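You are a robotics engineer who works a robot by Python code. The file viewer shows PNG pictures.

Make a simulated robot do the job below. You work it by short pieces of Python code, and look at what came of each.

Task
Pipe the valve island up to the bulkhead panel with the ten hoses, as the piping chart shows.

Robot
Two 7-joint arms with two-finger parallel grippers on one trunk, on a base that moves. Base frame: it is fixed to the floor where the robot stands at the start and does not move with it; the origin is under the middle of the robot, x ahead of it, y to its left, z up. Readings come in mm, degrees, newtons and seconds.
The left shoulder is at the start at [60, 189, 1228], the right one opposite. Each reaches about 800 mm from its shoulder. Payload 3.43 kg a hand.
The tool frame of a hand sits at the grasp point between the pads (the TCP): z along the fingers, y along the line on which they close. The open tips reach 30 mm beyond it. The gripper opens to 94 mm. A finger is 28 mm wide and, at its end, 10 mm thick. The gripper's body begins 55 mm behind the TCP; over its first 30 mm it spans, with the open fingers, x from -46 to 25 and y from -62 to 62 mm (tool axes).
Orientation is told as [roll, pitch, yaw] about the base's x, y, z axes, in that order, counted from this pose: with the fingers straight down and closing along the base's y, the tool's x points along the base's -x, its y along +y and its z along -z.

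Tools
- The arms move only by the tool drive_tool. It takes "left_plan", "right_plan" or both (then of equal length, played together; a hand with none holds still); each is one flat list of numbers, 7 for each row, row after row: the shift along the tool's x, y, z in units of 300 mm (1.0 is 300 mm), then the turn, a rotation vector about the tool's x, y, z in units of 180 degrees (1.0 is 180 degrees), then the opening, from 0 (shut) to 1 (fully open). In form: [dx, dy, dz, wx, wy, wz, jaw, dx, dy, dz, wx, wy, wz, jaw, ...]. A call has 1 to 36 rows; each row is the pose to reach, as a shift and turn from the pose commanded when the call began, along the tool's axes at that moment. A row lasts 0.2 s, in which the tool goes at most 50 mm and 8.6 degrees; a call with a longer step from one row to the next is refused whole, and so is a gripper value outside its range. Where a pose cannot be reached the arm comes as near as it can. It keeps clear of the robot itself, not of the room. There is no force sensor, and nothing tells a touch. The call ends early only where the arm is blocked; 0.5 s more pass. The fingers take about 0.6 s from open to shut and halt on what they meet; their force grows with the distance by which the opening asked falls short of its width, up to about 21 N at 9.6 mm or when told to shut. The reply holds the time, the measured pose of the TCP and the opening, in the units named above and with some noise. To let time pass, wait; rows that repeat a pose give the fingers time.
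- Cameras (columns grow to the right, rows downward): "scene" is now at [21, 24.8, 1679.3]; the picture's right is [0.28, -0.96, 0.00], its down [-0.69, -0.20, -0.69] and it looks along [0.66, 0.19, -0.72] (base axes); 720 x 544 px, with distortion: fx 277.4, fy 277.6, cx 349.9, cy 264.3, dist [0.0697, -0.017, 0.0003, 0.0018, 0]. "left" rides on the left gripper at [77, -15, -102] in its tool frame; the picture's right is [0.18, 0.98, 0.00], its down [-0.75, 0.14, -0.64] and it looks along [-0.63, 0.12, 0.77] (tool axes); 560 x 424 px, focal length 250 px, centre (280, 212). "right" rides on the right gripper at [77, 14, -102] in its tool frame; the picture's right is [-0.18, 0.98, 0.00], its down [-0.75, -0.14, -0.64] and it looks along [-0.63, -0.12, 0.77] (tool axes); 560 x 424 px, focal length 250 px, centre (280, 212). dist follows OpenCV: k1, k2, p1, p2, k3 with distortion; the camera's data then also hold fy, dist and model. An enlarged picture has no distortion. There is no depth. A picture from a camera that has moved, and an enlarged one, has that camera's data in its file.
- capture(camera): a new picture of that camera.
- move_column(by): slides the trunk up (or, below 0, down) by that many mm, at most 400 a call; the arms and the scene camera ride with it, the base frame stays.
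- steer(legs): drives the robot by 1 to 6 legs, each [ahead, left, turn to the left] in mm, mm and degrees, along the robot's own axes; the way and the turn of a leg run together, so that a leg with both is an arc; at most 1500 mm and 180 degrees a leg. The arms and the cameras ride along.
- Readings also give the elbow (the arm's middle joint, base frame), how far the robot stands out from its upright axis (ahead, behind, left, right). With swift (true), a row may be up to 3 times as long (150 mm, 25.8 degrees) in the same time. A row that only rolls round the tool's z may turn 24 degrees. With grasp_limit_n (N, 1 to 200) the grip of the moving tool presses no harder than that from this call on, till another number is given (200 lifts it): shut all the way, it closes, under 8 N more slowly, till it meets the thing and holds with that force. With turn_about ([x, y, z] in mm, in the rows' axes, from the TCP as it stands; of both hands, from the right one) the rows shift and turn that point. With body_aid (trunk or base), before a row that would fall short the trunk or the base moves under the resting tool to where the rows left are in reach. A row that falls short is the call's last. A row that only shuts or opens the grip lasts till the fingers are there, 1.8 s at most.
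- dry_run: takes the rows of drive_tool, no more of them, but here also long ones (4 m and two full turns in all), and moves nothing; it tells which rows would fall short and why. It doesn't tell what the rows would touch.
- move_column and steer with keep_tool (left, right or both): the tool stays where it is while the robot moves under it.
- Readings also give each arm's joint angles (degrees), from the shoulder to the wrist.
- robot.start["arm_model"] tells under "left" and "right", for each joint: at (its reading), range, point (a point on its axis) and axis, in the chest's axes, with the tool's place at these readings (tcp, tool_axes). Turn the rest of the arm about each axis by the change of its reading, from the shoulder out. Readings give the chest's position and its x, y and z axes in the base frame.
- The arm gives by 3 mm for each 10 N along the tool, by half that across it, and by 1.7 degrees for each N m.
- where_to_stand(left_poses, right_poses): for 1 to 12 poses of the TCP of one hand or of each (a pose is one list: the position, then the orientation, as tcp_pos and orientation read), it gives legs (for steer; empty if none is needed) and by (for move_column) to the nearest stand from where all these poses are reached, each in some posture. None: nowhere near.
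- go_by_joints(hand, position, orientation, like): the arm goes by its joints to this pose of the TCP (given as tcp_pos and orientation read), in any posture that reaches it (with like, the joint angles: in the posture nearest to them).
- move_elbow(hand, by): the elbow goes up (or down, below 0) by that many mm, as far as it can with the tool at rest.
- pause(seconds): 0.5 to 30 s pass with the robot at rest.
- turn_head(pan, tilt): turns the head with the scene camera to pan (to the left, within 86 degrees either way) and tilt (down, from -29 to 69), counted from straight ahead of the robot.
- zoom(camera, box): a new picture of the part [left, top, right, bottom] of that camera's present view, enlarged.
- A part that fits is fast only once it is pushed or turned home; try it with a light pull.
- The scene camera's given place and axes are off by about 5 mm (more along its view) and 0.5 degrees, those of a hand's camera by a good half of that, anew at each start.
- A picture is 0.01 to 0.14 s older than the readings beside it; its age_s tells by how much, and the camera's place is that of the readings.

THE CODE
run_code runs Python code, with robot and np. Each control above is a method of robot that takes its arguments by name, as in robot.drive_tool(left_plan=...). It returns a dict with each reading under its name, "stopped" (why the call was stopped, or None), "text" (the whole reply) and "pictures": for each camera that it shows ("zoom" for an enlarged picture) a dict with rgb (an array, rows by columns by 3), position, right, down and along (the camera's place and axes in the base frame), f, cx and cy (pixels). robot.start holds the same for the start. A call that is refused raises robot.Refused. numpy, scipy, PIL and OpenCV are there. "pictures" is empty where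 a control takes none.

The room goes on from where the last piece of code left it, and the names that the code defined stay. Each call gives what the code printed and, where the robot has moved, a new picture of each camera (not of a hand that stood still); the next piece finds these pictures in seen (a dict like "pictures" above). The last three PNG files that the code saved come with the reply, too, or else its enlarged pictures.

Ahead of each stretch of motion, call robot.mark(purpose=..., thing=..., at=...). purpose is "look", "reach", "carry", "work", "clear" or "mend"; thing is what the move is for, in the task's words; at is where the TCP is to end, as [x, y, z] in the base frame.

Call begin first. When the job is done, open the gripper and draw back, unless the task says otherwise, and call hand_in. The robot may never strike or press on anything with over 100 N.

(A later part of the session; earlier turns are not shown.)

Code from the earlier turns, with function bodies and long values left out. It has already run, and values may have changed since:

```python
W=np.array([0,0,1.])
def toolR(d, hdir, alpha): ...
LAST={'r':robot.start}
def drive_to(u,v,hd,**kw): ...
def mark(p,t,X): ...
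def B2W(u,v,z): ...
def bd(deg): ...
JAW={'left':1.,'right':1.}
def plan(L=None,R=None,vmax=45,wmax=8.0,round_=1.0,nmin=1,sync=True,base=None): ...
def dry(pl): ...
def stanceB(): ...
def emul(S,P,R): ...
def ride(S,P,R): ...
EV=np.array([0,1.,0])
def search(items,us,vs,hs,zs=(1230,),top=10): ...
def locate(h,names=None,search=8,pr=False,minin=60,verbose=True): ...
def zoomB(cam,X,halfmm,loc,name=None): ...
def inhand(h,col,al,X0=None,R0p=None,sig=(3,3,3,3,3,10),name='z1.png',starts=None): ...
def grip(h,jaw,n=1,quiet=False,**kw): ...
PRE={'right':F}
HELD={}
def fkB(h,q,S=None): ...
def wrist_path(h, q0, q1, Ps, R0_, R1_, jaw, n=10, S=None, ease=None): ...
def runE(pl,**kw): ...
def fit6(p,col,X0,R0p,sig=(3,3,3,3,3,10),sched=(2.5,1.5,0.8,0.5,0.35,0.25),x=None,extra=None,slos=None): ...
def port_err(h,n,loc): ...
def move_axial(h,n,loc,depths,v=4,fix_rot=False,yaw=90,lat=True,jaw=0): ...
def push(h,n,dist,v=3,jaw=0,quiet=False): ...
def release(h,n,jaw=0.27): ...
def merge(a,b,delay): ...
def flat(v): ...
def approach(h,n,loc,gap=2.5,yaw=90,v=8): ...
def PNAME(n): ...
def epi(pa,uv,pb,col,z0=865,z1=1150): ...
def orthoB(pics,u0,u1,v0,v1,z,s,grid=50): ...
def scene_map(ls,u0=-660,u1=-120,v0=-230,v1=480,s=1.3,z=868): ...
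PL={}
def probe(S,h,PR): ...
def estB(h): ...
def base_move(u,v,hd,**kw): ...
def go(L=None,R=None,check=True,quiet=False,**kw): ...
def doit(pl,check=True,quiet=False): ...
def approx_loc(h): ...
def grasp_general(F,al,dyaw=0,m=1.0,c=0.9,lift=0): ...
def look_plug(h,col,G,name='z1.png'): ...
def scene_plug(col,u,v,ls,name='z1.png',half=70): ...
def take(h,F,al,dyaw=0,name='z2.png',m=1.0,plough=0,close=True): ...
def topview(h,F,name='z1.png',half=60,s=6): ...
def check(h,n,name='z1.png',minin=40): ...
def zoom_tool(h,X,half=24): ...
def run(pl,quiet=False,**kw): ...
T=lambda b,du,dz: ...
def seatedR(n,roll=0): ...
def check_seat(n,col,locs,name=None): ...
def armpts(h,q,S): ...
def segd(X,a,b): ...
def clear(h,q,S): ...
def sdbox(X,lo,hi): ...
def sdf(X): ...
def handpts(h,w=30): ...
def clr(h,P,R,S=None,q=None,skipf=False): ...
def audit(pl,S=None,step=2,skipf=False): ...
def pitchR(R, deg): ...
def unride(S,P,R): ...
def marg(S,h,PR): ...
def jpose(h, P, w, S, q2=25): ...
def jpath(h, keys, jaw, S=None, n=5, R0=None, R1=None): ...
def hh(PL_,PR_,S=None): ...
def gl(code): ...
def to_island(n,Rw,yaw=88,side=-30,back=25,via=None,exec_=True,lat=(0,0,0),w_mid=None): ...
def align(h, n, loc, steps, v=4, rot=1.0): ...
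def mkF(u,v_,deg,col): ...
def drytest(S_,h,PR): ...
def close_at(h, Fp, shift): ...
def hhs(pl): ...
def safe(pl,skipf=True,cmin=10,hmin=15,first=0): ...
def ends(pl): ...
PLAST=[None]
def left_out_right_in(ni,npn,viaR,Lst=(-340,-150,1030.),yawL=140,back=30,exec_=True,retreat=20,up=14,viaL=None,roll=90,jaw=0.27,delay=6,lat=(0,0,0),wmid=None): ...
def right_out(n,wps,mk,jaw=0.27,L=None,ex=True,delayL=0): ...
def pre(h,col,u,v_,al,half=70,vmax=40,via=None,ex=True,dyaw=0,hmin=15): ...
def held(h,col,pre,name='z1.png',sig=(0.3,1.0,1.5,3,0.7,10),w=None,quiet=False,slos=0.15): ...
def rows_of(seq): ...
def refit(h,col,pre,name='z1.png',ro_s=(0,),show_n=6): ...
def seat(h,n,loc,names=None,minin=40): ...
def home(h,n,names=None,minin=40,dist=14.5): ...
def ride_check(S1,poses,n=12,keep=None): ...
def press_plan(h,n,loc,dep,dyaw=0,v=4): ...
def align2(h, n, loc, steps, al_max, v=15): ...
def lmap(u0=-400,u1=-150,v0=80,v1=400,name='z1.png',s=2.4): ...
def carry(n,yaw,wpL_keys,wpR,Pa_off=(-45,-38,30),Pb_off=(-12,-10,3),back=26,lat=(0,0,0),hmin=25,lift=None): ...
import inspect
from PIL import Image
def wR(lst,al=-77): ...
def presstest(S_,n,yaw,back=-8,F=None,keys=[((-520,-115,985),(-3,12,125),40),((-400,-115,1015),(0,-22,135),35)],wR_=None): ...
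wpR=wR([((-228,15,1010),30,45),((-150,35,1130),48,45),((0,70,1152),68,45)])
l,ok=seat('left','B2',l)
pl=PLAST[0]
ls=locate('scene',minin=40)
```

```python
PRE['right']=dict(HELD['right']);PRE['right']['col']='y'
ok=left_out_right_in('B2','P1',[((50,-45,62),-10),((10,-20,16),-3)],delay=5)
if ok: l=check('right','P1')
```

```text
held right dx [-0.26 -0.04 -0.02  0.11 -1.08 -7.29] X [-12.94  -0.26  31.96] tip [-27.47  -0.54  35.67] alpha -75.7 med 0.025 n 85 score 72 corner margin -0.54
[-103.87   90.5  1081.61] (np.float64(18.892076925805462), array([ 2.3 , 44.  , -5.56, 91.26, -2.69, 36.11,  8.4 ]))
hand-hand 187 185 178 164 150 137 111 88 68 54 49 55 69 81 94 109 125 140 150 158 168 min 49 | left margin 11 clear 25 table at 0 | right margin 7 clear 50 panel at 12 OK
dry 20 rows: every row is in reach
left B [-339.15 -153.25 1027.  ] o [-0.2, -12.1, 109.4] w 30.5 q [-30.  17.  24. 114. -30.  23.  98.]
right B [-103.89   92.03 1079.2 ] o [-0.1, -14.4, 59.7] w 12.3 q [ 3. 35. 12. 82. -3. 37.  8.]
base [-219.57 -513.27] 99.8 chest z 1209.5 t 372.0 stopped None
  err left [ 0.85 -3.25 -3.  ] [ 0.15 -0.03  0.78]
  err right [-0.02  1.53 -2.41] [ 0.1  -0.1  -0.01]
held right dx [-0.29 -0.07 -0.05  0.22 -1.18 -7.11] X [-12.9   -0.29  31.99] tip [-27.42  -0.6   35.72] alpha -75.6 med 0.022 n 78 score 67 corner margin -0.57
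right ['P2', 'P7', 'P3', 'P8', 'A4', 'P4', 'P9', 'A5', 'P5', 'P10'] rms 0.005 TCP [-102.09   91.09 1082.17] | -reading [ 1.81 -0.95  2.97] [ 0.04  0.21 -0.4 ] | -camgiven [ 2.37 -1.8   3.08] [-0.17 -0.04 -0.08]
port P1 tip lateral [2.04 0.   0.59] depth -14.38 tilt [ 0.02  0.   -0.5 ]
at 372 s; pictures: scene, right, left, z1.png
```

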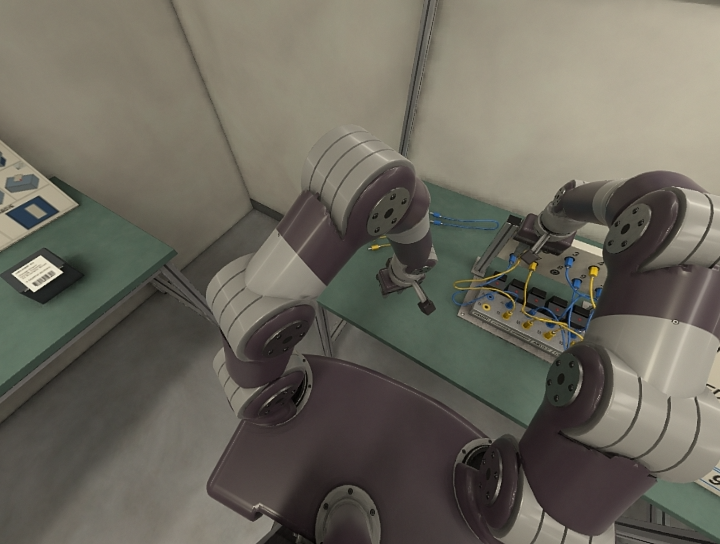

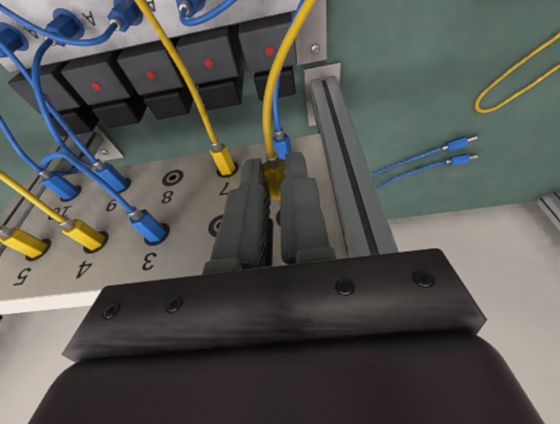

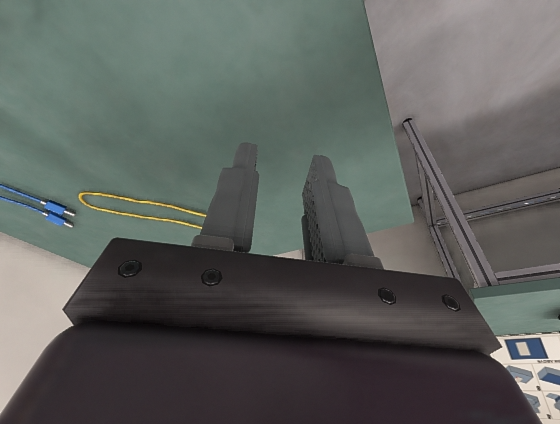

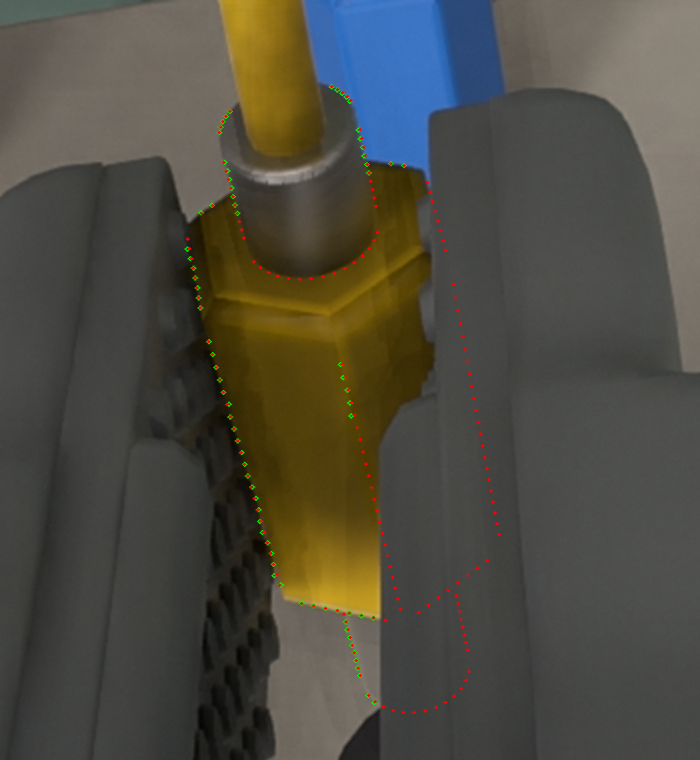

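```python
mark('work','hose plug into port 1',B2W(*(l['P']+29*EV)))
runE(align('right','P1',l,[(-4,0),(-1.5,0),(7,0)],v=4.5,rot=0.5),quiet=True)
l=check('right','P1')
el,dep=port_err('right','P1',l)
if dep>4 and HELD['right']['med']<0.05:
    l,ok=home('right','P1');print(ok)
```

```text
held right dx [-0.22 -0.   -0.02 -0.11 -1.01 -6.52] X [-12.94  -0.22  31.93] tip [-27.49  -0.49  35.58] alpha -75.9 med 0.025 n 80 score 67 corner margin -0.55
right ['P6', 'P2', 'P7', 'P3', 'P8', 'P4', 'P9', 'P10'] rms 0.006 TCP [-103.99  110.53 1081.92] | -reading [ 3.24 -0.8   2.32] [ 0.09  0.15 -0.35] | -camgiven [ 3.08 -1.28  3.8 ] [-0.13  0.09 -0.02]
port P1 tip lateral [-0.15  0.    0.34] depth 4.96 tilt [ 0.1  -0.    0.01]
port P1 tip lateral [-0.15  0.    0.34] depth 4.96 tilt [ 0.1  -0.    0.01]
held right dx [-0.18 -0.16 -0.14  0.58 -0.99 -6.02] X [-12.79  -0.18  32.06] tip [-27.29  -0.44  35.88] alpha -75.2 med 0.025 n 77 score 66 corner margin -0.64
right ['P6', 'P2', 'P7', 'P3', 'P8', 'P4', 'P9', 'P10'] rms 0.009 TCP [-104.01  120.56 1082.27] | -reading [ 2.01 -0.29  1.67] [ 0.03  0.05 -0.43] | -camgiven [2.33 0.58 2.71] [ 0.01  0.03 -0.07]
port P1 tip lateral [-0.18  0.   -0.07] depth 14.55 tilt [-1.25  0.    0.05]
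port P1 tip lateral [-0.18  0.   -0.07] depth 14.55 tilt [-1.25  0.    0.05]
held right dx [-0.15 -0.04 -0.04  0.01 -0.89 -5.7 ] X [-12.92  -0.15  31.96] tip [-27.46  -0.38  35.64] alpha -75.8 med 0.020 n 77 score 65 corner margin -0.57
right ['P6', 'P2', 'P7', 'P3', 'P8', 'P4', 'P9', 'P10'] rms 0.006 TCP [-103.95  119.96 1081.75] | -reading [ 2.04 -0.08  2.25] [ 0.06  0.15 -0.32] | -camgiven [ 2.4  -0.75  2.92] [-0.11  0.04  0.06]
port P1 tip lateral [-0.25  0.    0.33] depth 14.56 tilt [ 0.36 -0.    0.16]
port P1 tip lateral [-0.25  0.    0.33] depth 14.56 tilt [ 0.36 -0.    0.16]
left B [-337.96 -152.52 1026.6 ] o [-0.1, -12.1, 109.4] w 30.5 q [-30.  17.  24. 114. -30.  23.  98.]
right B [-105.99  120.04 1079.5 ] o [-0.1, -14.5, 60.0] w 12.3 q [ 3. 41. 10. 74. -2. 41.  7.]
base [-219.51 -513.  ] 99.8 chest z 1208.8 t 375.2 stopped None
True
at 375 s; pictures: scene, right, z1.png
```

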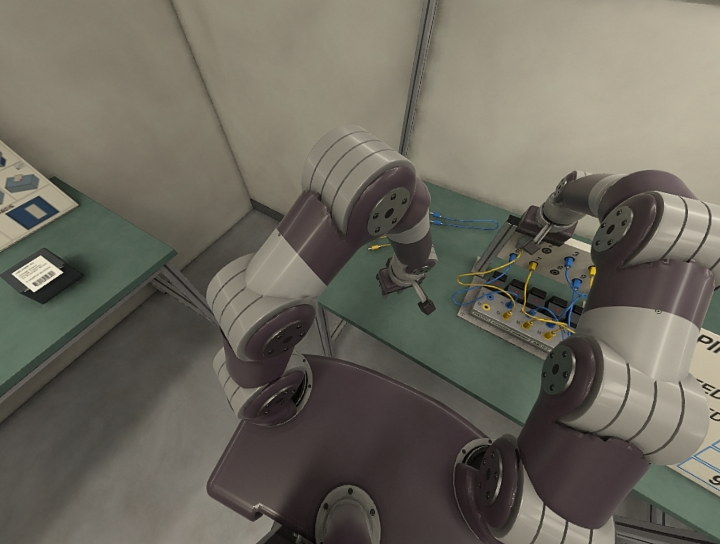

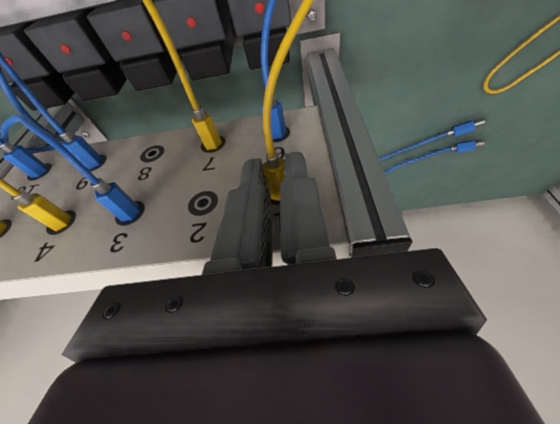

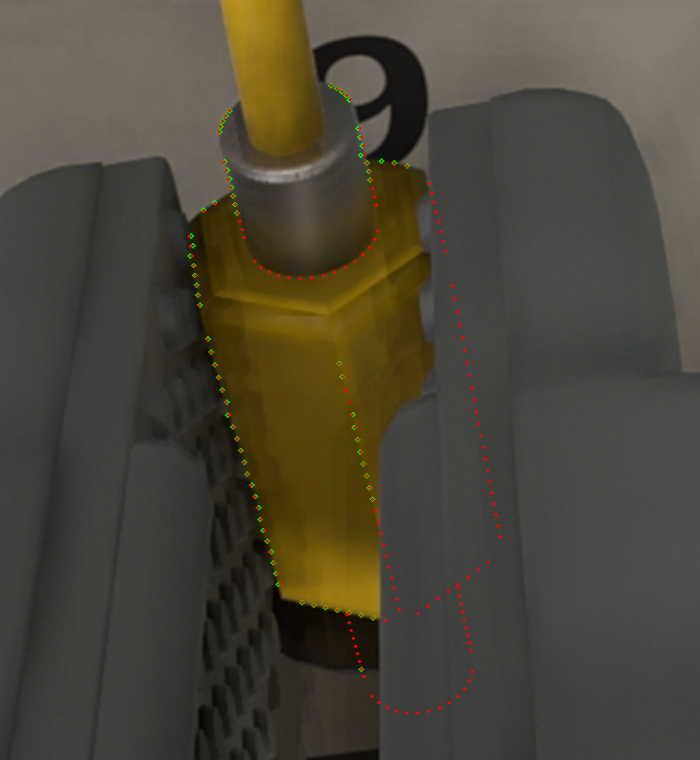

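```python
def take(h,F,al,dyaw=0,c=0.9,**k): pass
take_old=None
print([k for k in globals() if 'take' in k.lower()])
print(LAST['r'].keys())
print({k:LAST['r'][k] for k in LAST['r'] if k not in('text','pictures')})
```

```text
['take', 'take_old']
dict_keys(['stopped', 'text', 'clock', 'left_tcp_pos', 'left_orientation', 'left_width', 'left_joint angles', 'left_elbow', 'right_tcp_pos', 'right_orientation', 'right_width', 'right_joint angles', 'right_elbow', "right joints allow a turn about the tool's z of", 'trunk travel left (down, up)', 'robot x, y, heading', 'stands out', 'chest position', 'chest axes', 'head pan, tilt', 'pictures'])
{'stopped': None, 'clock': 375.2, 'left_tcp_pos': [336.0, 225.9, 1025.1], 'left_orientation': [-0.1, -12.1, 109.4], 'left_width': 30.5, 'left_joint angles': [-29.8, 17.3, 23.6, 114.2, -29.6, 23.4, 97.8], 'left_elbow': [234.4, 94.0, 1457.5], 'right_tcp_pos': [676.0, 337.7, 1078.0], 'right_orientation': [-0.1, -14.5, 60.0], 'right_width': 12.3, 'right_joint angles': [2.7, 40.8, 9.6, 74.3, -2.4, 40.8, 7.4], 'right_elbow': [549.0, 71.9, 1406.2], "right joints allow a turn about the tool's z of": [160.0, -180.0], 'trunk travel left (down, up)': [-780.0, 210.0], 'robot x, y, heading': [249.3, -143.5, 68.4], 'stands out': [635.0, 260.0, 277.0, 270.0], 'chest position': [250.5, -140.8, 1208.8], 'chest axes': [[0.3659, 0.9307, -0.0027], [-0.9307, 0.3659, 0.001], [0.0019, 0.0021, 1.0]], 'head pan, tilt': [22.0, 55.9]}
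at 375 s; pictures: none, as the robot has not moved
```

```python
import linecache
hits=[]
for k,v in list(linecache.cache.items()):
    try: txt=''.join(v[2])
    except: continue
    if 'def take(' in txt or 'getsource(take)' in txt or 'take(' in txt and k.startswith('<'): hits.append((k,txt))
print([k for k,_ in hits])
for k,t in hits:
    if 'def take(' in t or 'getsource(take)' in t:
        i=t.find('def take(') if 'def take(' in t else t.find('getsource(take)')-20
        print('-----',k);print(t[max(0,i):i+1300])
```

```text
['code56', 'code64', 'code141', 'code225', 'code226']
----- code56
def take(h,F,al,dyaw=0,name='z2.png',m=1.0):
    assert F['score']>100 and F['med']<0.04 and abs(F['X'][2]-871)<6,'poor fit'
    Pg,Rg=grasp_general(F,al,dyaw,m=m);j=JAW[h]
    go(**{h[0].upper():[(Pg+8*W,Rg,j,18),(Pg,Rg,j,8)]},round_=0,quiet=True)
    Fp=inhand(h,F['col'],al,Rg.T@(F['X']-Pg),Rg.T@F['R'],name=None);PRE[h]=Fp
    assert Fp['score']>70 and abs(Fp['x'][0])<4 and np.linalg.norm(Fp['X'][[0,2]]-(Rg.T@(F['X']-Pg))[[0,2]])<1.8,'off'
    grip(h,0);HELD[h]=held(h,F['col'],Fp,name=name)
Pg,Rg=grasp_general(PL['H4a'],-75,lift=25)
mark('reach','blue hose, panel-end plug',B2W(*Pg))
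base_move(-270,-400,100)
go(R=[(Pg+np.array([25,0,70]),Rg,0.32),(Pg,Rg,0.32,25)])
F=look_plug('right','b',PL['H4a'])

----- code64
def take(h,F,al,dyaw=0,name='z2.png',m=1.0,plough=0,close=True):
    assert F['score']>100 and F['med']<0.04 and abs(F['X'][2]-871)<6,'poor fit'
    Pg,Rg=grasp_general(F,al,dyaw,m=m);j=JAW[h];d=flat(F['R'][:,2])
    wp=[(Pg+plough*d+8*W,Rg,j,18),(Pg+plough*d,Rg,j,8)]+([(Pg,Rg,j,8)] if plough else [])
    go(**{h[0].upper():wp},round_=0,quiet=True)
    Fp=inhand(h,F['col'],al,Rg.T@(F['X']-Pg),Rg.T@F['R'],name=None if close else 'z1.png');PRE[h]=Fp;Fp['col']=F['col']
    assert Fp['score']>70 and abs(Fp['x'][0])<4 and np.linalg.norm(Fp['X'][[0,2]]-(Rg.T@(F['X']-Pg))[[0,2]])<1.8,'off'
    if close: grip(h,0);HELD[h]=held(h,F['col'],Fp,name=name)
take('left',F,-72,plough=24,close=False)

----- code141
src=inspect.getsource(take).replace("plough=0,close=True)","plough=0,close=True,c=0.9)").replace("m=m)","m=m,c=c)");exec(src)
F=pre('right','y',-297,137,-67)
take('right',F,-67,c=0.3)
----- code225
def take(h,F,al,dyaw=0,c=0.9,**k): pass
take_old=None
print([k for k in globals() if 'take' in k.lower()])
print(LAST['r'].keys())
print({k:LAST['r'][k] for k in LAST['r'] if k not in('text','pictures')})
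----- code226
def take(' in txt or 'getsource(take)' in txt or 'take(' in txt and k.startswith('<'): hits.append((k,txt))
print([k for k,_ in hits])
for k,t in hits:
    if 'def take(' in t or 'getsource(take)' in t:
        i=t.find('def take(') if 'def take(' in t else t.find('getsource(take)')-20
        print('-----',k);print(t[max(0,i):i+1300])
at 375 s; pictures: none, as the robot has not moved
```

```python
def take(h,F,al,dyaw=0,name='z2.png',m=1.0,plough=0,close=True,c=0.9):
    assert F['score']>100 and F['med']<0.04 and abs(F['X'][2]-871)<6,'poor fit'
    Pg,Rg=grasp_general(F,al,dyaw,m=m,c=c);j=JAW[h];d=flat(F['R'][:,2])
    wp=[(Pg+plough*d+8*W,Rg,j,18),(Pg+plough*d,Rg,j,8)]+([(Pg,Rg,j,8)] if plough else [])
    go(**{h[0].upper():wp},round_=0,quiet=True)
    Fp=inhand(h,F['col'],al,Rg.T@(F['X']-Pg),Rg.T@F['R'],name=None if close else 'z1.png');PRE[h]=Fp;Fp['col']=F['col']
    assert Fp['score']>70 and abs(Fp['x'][0])<4 and np.linalg.norm(Fp['X'][[0,2]]-(Rg.T@(F['X']-Pg))[[0,2]])<1.8,'off'
    if close: grip(h,0);HELD[h]=held(h,F['col'],Fp,name=name)
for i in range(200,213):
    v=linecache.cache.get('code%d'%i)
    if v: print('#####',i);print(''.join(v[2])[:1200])
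```

```text
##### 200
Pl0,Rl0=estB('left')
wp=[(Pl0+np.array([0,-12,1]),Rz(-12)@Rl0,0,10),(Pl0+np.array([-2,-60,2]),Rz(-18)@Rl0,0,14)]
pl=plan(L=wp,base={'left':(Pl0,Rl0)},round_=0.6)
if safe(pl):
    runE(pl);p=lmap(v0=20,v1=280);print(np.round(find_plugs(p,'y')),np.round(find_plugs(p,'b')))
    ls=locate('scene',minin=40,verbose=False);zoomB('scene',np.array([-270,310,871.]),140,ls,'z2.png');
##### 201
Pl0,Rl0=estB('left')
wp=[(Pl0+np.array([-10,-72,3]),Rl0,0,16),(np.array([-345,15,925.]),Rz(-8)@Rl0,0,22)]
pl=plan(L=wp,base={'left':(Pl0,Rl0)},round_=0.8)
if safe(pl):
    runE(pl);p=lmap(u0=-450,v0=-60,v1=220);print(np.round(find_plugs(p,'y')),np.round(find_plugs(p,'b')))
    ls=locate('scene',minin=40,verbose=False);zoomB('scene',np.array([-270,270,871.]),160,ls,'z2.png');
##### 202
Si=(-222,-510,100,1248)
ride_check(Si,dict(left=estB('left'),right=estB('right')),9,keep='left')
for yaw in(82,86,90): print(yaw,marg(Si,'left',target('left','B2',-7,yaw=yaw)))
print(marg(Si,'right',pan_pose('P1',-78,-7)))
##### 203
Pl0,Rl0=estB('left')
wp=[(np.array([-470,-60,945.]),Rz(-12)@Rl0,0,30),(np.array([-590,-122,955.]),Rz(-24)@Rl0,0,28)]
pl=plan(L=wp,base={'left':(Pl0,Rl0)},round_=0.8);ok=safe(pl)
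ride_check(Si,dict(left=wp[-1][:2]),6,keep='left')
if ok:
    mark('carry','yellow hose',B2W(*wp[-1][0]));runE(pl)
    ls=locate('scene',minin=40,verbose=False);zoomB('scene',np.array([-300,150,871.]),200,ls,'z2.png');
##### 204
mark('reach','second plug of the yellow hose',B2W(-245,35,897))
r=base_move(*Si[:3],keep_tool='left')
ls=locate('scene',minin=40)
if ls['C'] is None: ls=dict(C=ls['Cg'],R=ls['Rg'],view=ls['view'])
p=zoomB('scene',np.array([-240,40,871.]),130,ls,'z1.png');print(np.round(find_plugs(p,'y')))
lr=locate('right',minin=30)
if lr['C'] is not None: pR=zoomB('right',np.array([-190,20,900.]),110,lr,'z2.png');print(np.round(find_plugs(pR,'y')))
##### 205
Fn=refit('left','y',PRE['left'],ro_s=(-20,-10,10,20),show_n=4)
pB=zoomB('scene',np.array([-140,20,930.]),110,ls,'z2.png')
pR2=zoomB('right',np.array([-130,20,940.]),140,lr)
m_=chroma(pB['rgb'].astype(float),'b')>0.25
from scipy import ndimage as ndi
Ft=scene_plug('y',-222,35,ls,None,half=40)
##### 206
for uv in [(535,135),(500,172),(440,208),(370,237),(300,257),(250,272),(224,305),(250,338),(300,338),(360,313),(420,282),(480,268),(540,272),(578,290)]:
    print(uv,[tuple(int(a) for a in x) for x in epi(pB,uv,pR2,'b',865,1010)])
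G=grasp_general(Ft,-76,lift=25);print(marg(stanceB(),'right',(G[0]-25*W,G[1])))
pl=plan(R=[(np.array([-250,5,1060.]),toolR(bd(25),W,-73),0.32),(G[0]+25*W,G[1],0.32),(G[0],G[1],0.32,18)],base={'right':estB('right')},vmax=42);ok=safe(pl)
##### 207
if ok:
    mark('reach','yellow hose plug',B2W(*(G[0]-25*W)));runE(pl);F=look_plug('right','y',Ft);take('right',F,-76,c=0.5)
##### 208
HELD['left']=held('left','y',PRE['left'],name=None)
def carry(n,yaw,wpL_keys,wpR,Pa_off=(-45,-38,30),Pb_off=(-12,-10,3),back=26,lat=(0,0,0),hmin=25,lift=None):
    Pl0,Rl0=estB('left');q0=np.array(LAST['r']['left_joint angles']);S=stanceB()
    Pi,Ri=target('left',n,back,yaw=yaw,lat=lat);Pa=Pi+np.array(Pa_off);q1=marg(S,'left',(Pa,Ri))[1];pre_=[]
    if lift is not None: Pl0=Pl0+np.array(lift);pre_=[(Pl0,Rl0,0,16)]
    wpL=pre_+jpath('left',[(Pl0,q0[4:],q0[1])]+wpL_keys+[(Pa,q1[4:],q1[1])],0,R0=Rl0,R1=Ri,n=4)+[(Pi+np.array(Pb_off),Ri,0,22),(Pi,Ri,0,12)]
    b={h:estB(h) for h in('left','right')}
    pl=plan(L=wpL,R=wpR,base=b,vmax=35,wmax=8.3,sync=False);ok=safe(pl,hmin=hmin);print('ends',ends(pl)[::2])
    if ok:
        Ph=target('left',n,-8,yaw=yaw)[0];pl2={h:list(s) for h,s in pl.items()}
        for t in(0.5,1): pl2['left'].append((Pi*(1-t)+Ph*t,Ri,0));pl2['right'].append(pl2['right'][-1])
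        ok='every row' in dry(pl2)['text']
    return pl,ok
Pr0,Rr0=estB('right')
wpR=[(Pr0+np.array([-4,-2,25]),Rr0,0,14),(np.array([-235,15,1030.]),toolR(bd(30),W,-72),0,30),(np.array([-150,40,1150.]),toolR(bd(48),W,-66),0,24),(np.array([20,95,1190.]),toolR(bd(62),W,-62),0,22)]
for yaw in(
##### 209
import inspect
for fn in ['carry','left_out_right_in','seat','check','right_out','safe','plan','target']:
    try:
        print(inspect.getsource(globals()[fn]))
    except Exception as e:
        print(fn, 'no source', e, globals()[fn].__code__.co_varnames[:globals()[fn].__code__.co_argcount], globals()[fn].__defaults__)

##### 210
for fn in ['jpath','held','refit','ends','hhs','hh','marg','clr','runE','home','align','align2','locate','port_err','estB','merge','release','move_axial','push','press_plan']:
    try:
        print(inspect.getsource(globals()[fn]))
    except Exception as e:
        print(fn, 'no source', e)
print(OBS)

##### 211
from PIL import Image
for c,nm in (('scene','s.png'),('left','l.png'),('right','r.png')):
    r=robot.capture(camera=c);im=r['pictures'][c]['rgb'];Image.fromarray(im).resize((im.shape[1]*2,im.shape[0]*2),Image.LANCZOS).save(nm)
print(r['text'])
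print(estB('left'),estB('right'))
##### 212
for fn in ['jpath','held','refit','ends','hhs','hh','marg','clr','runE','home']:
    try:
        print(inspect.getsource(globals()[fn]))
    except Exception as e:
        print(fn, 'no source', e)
at 375 s; pictures: none, as the robot has not moved
```

```python
for k in('H8a','H8b','H6a','H6b'): print(k,PL[k]['X'].round(1),round(PL[k]['deg'],1))
for h in('right','left'):
  for k in('H8a','H8b'):
    print(h,k);G=grasp_general(PL[k],-78)
    search([(h,G)],range(-330,-150,30),range(-400,-290,20),range(80,165,10),zs=(1150,1200,1250),top=4)
print('both R b, L a')
res=search([('right',grasp_general(PL['H8b'],-78)),('left',grasp_general(PL['H8a'],-78))],range(-330,-150,30),range(-400,-270,20),range(80,165,10),zs=(1150,1200,1250),top=6)
print('both R a, L b')
res=search([('right',grasp_general(PL['H8a'],-78)),('left',grasp_general(PL['H8b'],-78))],range(-330,-150,30),range(-400,-270,20),range(80,165,10),zs=(1150,1200,1250),top=6)
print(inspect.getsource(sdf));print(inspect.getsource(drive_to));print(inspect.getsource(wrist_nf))
```

```text
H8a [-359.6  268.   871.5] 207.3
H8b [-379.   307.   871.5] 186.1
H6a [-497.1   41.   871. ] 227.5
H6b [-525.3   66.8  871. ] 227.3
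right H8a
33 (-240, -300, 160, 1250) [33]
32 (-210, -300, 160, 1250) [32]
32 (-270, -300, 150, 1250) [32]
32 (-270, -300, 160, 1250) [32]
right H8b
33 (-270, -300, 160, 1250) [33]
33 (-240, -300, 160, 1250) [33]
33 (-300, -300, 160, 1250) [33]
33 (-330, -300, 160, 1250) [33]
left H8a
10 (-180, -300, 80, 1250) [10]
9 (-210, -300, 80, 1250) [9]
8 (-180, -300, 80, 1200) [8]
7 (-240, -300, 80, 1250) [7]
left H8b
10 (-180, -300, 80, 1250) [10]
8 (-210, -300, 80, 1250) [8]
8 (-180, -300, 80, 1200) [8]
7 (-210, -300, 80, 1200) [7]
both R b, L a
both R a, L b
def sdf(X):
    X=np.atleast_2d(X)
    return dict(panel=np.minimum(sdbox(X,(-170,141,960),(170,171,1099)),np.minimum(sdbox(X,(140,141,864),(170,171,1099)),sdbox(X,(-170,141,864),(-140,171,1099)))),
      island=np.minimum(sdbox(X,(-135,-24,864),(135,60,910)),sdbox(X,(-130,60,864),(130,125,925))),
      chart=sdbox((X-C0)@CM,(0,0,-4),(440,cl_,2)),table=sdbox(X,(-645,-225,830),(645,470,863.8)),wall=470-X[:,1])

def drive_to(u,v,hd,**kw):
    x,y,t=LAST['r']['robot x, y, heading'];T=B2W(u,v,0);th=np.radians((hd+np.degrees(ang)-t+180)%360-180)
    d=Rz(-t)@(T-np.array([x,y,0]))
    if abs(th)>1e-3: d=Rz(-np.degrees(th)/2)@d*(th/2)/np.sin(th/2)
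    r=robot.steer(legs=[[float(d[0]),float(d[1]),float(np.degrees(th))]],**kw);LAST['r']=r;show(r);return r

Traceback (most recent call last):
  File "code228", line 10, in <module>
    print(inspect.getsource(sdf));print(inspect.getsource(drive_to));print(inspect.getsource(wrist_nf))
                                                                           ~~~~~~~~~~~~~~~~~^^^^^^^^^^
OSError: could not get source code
at 375 s; pictures: none, as the robot has not moved
```

```python
for k in('H8b','H8a'):
  G=grasp_general(PL[k],-78)
  print(k)
  for v in(-380,-350,-320):
    for hd in(110,120,130,140):
        print(v,hd,[int(marg((u,v,hd,1210),'right',G)[0]) for u in(-330,-300,-270,-240,-210)],np.round(marg((-290,v,hd,1210),'right',G)[1]) if marg((-290,v,hd,1210),'right',G)[1] is not None else None)
ls=locate('scene',minin=40);zoomB('scene',np.array([-130,30,960.]),130,ls,'z1.png');
zoomB('scene',np.array([-300,300,871.]),170,ls,'z2.png');
```

```text
H8b
-380 110 [-99, -99, -99, -99, -99] None
-380 120 [1, -1, -5, -99, -99] [ 14.  92. -15.  44.  14.  57. -87.]
-380 130 [9, 8, 6, 3, 0] [ 26.  83. -13.  62.  16.  47. -93.]
-380 140 [13, 13, 12, 11, 9] [ 39.  77. -10.  71.  18.  42. -98.]
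-350 110 [1, -2, -8, -99, -99] [  1.  92. -12.  40.  14.  58. -84.]
-350 120 [10, 9, 7, 3, 0] [ 13.  83. -13.  63.  16.  46. -90.]
-350 130 [16, 15, 14, 12, 10] [ 25.  74.  -6.  72.  19.  40. -95.]
-350 140 [20, 19, 19, 18, 16] [  38.   68.   -0.   77.   21.   35. -101.]
-320 110 [10, 8, 6, 2, -4] [  0.  83. -12.  60.  16.  47. -87.]
-320 120 [17, 16, 15, 12, 9] [ 12.  74.  -6.  72.  19.  39. -92.]
-320 130 [22, 21, 20, 19, 17] [ 24.  68.  -2.  80.  22.  33. -98.]
-320 140 [25, 25, 25, 23, 22] [  37.   62.    5.   84.   24.   30. -105.]
H8a
-380 110 [-7, -12, -99, -99, -99] [   3.   98.  -11.   24.   12.   71. -104.]
-380 120 [3, 1, 0, -3, -9] [  14.   86.  -15.   59.   15.   54. -111.]
-380 130 [9, 8, 7, 5, 3] [  27.   80.  -15.   72.   16.   47. -115.]
-380 140 [13, 13, 12, 11, 9] [  40.   74.  -10.   79.   17.   42. -120.]
-350 110 [3, 1, -1, -5, -99] [   2.   86.  -14.   56.   15.   54. -108.]
-350 120 [10, 9, 8, 6, 2] [  13.   80.  -15.   73.   17.   46. -113.]
-350 130 [16, 15, 14, 13, 11] [  26.   71.   -6.   79.   18.   40. -118.]
-350 140 [19, 19, 18, 17, 16] [  39.   68.   -5.   87.   20.   36. -123.]
-320 110 [11, 9, 7, 5, 1] [   1.   80.  -14.   71.   17.   46. -110.]
-320 120 [17, 16, 15, 13, 10] [  13.   71.   -6.   79.   19.   39. -115.]
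-320 130 [22, 21, 20, 19, 17] [  25.   65.   -1.   86.   21.   34. -120.]
-320 140 [25, 24, 24, 23, 22] [  38.   62.    1.   93.   23.   30. -126.]
scene ['A1', 'B1', 'P6', 'A2', 'B2', 'P2', 'P7', 'B3', 'P3', 'P8', 'A4', 'B4', 'P4', 'P9'] rms 0.007 [-1.2   1.08 -3.37] [ 0.26 -0.01 -0.11]
at 375 s; pictures: z1.png, z2.png
```

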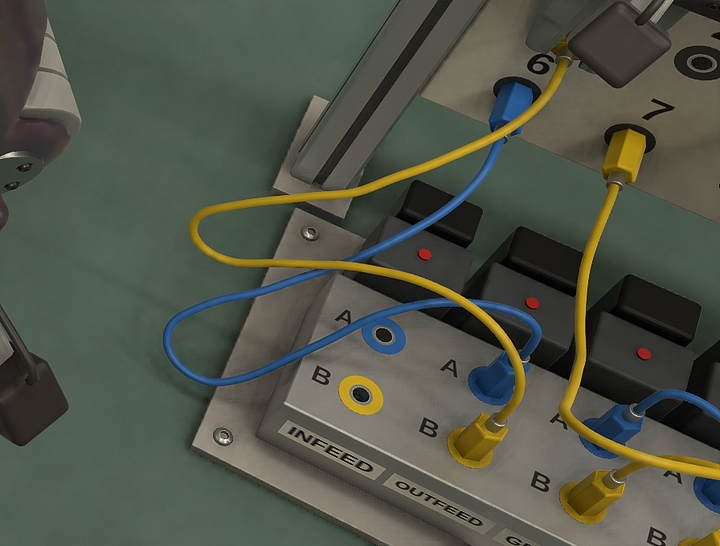

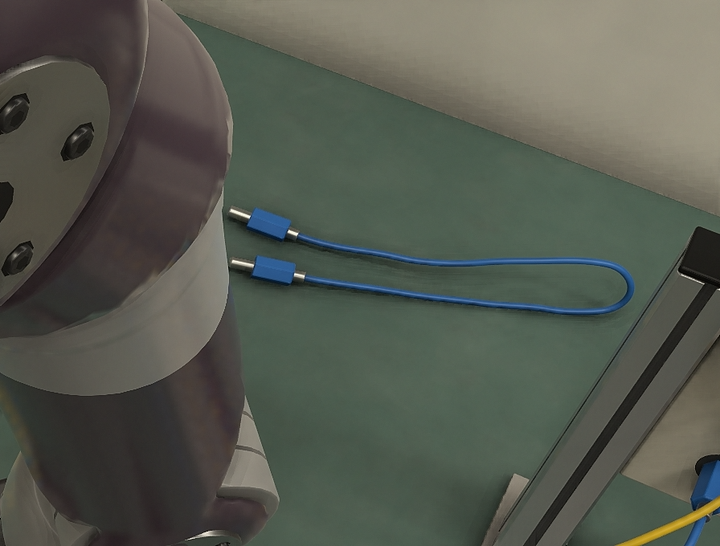

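```python
S2=(-279,-482,100,1212)
for d in(110,135,160,190):
    print('dir',d)
    for v in(230,200,170,140,110):
        print(v,[int(marg(S2,'left',grasp_general(mkF(u,v,d,'b'),-78))[0]) for u in(-360,-330,-300,-270)])
S1=(-300,-345,128,1210)
Rw=toolR(bd(140),W,-76);Pw=np.array([-45,75,1165.])
ride_check(S1,dict(left=estB('left'),right=(Pw,Rw)),8)
print(ride(S1,Pw,Rw)[0])
```

```text
dir 110
230 [-99, -99, -99, -99]
200 [-99, -99, -99, -99]
170 [-99, -99, -99, -99]
140 [13, 9, 4, -6]
110 [21, 18, 15, 11]
dir 135
230 [-99, -99, -99, -99]
200 [-99, -99, -99, -99]
170 [-99, -99, -99, -99]
140 [0, -99, -99, -99]
110 [11, 7, 2, -5]
dir 160
230 [-99, -99, -99, -99]
200 [-99, -99, -99, -99]
170 [-99, -99, -99, -99]
140 [-99, -99, -99, -99]
110 [-4, -13, -99, -99]
dir 190
230 [-99, -99, -99, -99]
200 [-99, -99, -99, -99]
170 [-99, -99, -99, -99]
140 [-99, -99, -99, -99]
110 [-99, -99, -99, -99]
-219,-512,99 l(-340,-150) m31 t133 r(-45,75) m0 p52
-225,-486,103 l(-371,-133) m31 t133 r(-93,111) m0 p35
-233,-461,107 l(-404,-118) m31 t133 r(-143,145) m0 p33
-243,-436,111 l(-437,-106) m31 t133 r(-196,175) m0 p41
-255,-412,115 l(-471,-96) m31 t133 r(-250,201) m0 p88
-268,-388,119 l(-506,-89) m31 t133 r(-307,223) m0 p128
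-283,-366,123 l(-542,-84) m31 t133 r(-365,241) m0 p155
-300,-345,128 l(-577,-82) m31 t133 r(-424,255) m0 w147
[-424.08  255.67 1166.2 ]
at 375 s; pictures: none, as the robot has not moved
```

```python
for k in('H8a','H8b'):
  G=grasp_general(PL[k],-78)
  print(k)
  for v in(-330,-300):
    for hd in(50,60,70,80,90):
        q=marg((-200,v,hd,1210),'left',G)[1]
        print(v,hd,[int(marg((u,v,hd,1210),'left',G)[0]) for u in(-290,-260,-230,-200,-170,-140)],None if q is None else np.round(q))
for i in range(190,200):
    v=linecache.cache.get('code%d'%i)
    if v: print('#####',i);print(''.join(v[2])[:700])
```

```text
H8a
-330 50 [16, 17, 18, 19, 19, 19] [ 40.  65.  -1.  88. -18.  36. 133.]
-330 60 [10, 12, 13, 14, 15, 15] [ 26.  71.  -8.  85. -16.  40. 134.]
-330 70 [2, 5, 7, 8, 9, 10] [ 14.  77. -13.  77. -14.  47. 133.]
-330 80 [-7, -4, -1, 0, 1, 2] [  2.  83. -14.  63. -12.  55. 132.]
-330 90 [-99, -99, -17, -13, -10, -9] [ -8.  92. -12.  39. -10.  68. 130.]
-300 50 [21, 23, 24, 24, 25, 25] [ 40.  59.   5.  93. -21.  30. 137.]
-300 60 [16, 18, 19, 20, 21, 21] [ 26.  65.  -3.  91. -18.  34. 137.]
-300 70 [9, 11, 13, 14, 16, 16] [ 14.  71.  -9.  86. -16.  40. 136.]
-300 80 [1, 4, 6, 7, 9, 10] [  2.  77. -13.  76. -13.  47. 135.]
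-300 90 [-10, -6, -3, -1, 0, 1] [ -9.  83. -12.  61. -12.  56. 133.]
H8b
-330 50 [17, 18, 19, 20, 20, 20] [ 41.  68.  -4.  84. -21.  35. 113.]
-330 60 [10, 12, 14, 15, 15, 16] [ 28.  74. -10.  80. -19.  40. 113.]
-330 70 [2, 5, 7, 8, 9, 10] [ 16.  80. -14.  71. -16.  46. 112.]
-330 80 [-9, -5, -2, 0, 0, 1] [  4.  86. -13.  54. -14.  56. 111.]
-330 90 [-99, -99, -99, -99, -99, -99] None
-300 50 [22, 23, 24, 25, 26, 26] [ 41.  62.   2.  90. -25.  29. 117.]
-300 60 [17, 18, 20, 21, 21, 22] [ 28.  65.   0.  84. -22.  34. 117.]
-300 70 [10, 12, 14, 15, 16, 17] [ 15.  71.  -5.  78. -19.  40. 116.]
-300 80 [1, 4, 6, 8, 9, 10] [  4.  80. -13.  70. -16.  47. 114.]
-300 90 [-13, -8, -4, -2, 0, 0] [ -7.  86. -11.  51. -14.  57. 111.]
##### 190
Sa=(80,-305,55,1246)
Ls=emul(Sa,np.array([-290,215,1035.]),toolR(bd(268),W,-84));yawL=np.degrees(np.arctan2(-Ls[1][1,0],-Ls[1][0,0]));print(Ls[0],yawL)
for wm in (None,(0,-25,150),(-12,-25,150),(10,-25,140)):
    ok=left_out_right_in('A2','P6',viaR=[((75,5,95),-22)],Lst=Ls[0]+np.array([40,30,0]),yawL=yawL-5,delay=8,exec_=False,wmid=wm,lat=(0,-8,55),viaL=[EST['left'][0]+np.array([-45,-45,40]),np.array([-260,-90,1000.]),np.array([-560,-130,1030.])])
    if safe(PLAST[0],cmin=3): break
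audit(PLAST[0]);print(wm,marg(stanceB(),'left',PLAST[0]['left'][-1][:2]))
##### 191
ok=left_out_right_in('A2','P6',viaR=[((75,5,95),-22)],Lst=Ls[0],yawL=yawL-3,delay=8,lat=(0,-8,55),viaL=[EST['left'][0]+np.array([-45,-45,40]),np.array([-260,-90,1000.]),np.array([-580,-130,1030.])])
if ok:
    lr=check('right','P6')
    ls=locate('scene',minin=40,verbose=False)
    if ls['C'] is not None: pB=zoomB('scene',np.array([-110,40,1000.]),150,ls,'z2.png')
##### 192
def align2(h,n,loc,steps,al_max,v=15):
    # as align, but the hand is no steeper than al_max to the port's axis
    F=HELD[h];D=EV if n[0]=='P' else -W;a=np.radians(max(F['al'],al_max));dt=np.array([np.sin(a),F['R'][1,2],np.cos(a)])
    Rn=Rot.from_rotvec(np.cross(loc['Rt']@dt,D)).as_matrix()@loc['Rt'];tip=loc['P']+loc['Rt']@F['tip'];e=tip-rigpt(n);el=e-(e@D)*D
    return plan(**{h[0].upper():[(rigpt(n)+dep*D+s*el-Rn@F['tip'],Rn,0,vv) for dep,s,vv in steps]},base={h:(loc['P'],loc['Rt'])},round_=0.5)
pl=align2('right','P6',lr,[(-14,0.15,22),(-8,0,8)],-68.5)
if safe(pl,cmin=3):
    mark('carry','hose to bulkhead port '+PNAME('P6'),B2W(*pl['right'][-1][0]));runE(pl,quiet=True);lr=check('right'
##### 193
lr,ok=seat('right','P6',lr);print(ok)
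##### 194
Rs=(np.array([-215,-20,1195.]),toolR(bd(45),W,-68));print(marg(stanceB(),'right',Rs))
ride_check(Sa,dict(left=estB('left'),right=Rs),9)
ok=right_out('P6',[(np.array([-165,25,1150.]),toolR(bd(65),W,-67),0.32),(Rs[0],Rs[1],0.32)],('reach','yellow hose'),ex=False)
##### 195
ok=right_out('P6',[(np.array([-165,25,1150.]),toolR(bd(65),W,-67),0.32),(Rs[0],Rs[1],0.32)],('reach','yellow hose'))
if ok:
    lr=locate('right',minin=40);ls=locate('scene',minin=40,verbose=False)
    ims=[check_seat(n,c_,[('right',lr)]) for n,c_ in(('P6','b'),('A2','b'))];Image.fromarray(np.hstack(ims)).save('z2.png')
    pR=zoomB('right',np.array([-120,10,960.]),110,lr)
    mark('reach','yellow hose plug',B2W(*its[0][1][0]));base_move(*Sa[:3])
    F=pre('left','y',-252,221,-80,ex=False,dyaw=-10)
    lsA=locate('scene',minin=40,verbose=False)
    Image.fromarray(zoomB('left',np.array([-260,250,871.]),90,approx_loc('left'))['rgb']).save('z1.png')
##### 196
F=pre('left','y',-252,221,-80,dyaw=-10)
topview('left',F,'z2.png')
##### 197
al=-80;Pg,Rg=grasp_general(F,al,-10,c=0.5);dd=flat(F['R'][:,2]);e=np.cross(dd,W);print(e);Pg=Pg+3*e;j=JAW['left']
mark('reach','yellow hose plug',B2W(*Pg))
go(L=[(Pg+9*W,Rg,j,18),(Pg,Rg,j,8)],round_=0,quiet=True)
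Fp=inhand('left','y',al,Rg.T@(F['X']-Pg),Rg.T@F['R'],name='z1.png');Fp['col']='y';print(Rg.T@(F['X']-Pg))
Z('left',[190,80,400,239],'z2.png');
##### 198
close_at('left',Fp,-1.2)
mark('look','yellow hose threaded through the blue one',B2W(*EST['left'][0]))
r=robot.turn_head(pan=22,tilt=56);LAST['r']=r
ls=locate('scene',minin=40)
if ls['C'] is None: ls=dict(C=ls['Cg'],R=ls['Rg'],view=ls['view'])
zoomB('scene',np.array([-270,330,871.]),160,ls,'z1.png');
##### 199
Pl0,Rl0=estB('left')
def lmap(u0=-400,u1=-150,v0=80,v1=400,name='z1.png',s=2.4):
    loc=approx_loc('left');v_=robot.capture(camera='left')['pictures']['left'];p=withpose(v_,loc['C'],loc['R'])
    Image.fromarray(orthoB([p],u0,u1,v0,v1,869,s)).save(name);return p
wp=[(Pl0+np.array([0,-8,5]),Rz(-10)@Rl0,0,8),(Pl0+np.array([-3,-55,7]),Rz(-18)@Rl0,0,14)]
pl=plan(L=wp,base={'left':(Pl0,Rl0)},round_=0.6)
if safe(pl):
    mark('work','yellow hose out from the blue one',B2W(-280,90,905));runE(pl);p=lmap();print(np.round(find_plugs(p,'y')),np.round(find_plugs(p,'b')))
at 375 s; pictures: none, as the robot has not moved
```

```python
Sa=(-170,-335,58,1209)
G=grasp_general(PL['H8a'],-78);print(marg(Sa,'left',G))
Ls=emul(Sa,np.array([-352,250,1030.]),toolR(bd(207),W,-78));print(Ls[0],marg(stanceB(),'left',Ls))
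Rs=(np.array([-200,-20,1185.]),toolR(bd(48),W,-68));print(marg(stanceB(),'right',Rs))
ride_check(Sa,dict(left=Ls,right=Rs),9)
Pl0,Rl0=estB('left');q0=np.array(LAST['r']['left_joint angles']);q1=marg(stanceB(),'left',Ls)[1]
wpL=wrist_path('left',q0,q1,[Pl0,np.array([-560,-110,1040.]),Ls[0]],Rl0,Ls[1],0.32)
ok=right_out('P1',[(np.array([-155,30,1165.]),toolR(bd(68),W,-71),0.32),(Rs[0],Rs[1],0.32)],('reach','blue hose'),L=wpL,ex=False)
pl=PLAST[0];print(len(pl['left']))
Pg,Rg=emul(Sa,*G);Pu,Ru=Ls
pl2=plan(L=wpL+[(Pg+40*W,Rg,0.32),(Pg,Rg,0.32)],base={'left':estB('left')});dry(pl2);
```

```text
(np.float64(15.49598179175073), array([ 32.64,  71.  ,  -8.8 ,  84.99, -16.99,  39.5 , 130.39]))
[-745.1  -198.19 1029.8 ] (np.float64(7.843536061026036), array([ 34.06,  50.  ,  -9.38,  98.33, -14.9 ,  47.16, 125.68]))
(np.float64(1.129631798227841), array([-21.42,  29.  , -11.76, 105.28, -26.36,  53.87,  88.28]))
-219,-512,99 l(-745,-198) m7 t152 r(-200,-20) m1 p144
-220,-489,94 l(-715,-128) m7 t141 r(-156,0) m1 p123
-219,-465,89 l(-679,-60) m7 t134 r(-111,15) m1 p110
-216,-442,84 l(-637,2) m7 t133 r(-64,26) m1 p102
-211,-419,78 l(-589,62) m7 t133 r(-17,34) m1 p97
-203,-397,73 l(-537,117) m7 t133 r(30,37) m1 p95
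-194,-375,68 l(-479,166) m7 t133 r(78,35) m1 c91
-183,-354,63 l(-417,211) m7 t133 r(126,29) m1 c56
-170,-335,58 l(-352,249) m7 p124 r(173,19) m1 c44
hand-hand 173 191 204 190 178 173 169 168 165 194 223 248 268 287 307 min 165 | right margin 1 clear 44 panel at 0 | left margin 7 clear 214 table at 0 OK
dry 14 rows: every row is in reach
15
dry 17 rows: every row is in reach
at 375 s; pictures: scene
```

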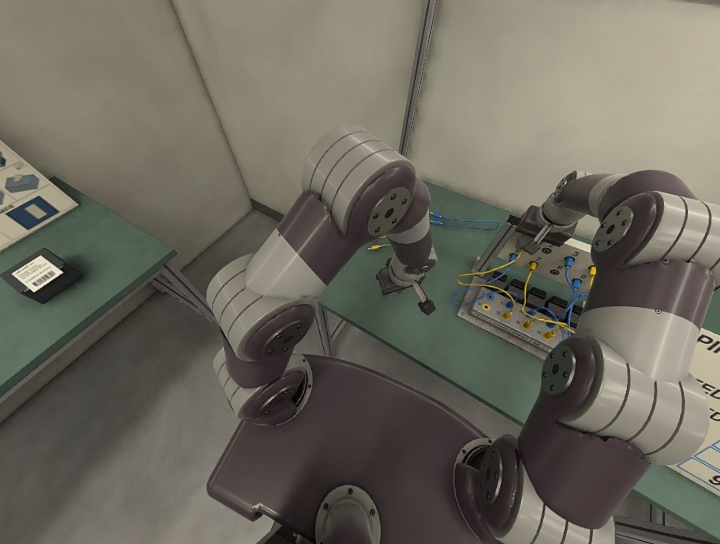

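```python
Rs=(np.array([-212,-22,1185.]),toolR(bd(46),W,-63));print(marg(stanceB(),'right',Rs))
ok=right_out('P1',[(np.array([-160,28,1165.]),toolR(bd(68),W,-68),0.32),(Rs[0],Rs[1],0.32)],('reach','blue hose'),L=wpL)
if ok:
    lr=locate('right',minin=30);ls=locate('scene',minin=40,verbose=False)
    src_=('right',lr) if lr['C'] is not None else ('scene',ls)
    ims=[check_seat(n,c_,[src_]) for n,c_ in(('P1','y'),('B2','y'))];Image.fromarray(np.hstack(ims)).save('z3.png')
    pB=zoomB('scene',np.array([-120,20,960.]),120,ls,'z1.png')
    if lr['C'] is not None: pR=zoomB('right',np.array([-130,20,960.]),120,lr,'z2.png')
```

```text
(np.float64(-0.7679442446639086), array([-25.33,  29.  ,  -9.38, 103.83, -32.63,  55.77,  97.64]))
hand-hand 173 191 204 194 182 176 177 178 177 173 197 220 242 263 281 min 173 | right margin 0 clear 44 panel at 0 | left margin 7 clear 214 table at 0 OK
dry 14 rows: every row is in reach
left B [-742.71 -203.81 1026.7 ] o [0.0, -12.1, -142.3] w 30.5 q [ 34.  34.  20.  84. -15.  48. 126.]
right B [-214.16  -22.13 1181.9 ] o [0.2, -27.0, 15.3] w 30.3 q [-25.  18.  12.  94. -33.  55.  97.]
base [-219.57 -513.27] 99.8 chest z 1211.4 t 380.9 stopped None
  err right [-2.16 -0.13 -3.1 ] [0.12 0.13 0.79]
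  err left [ 2.39 -5.61 -3.1 ] [-0.09  0.03  0.31]
right ['A1', 'B1', 'P6', 'A2', 'B2', 'P2', 'P7', 'B3', 'P3', 'P8', 'A4', 'B4', 'P4', 'P9', 'A5', 'B5'] rms 0.007 TCP [-213.39  -22.52 1183.75] | -reading [ 0.78 -0.39  1.85] [ 0.08  0.05 -0.27] | -camgiven [ 1.15 -0.06  1.95] [-0.15 -0.03  0.01]
P1 seat dx [ 0.06 -0.03  0.14 -1.05 -0.17 54.18] n 28 score 17 med 0.054
B2 seat dx [-0.07  0.15  1.04  0.56  0.89  9.9 ] n 127 score 89 med 0.031
at 381 s; pictures: scene, right, left, z3.png, z1.png, z2.png
```

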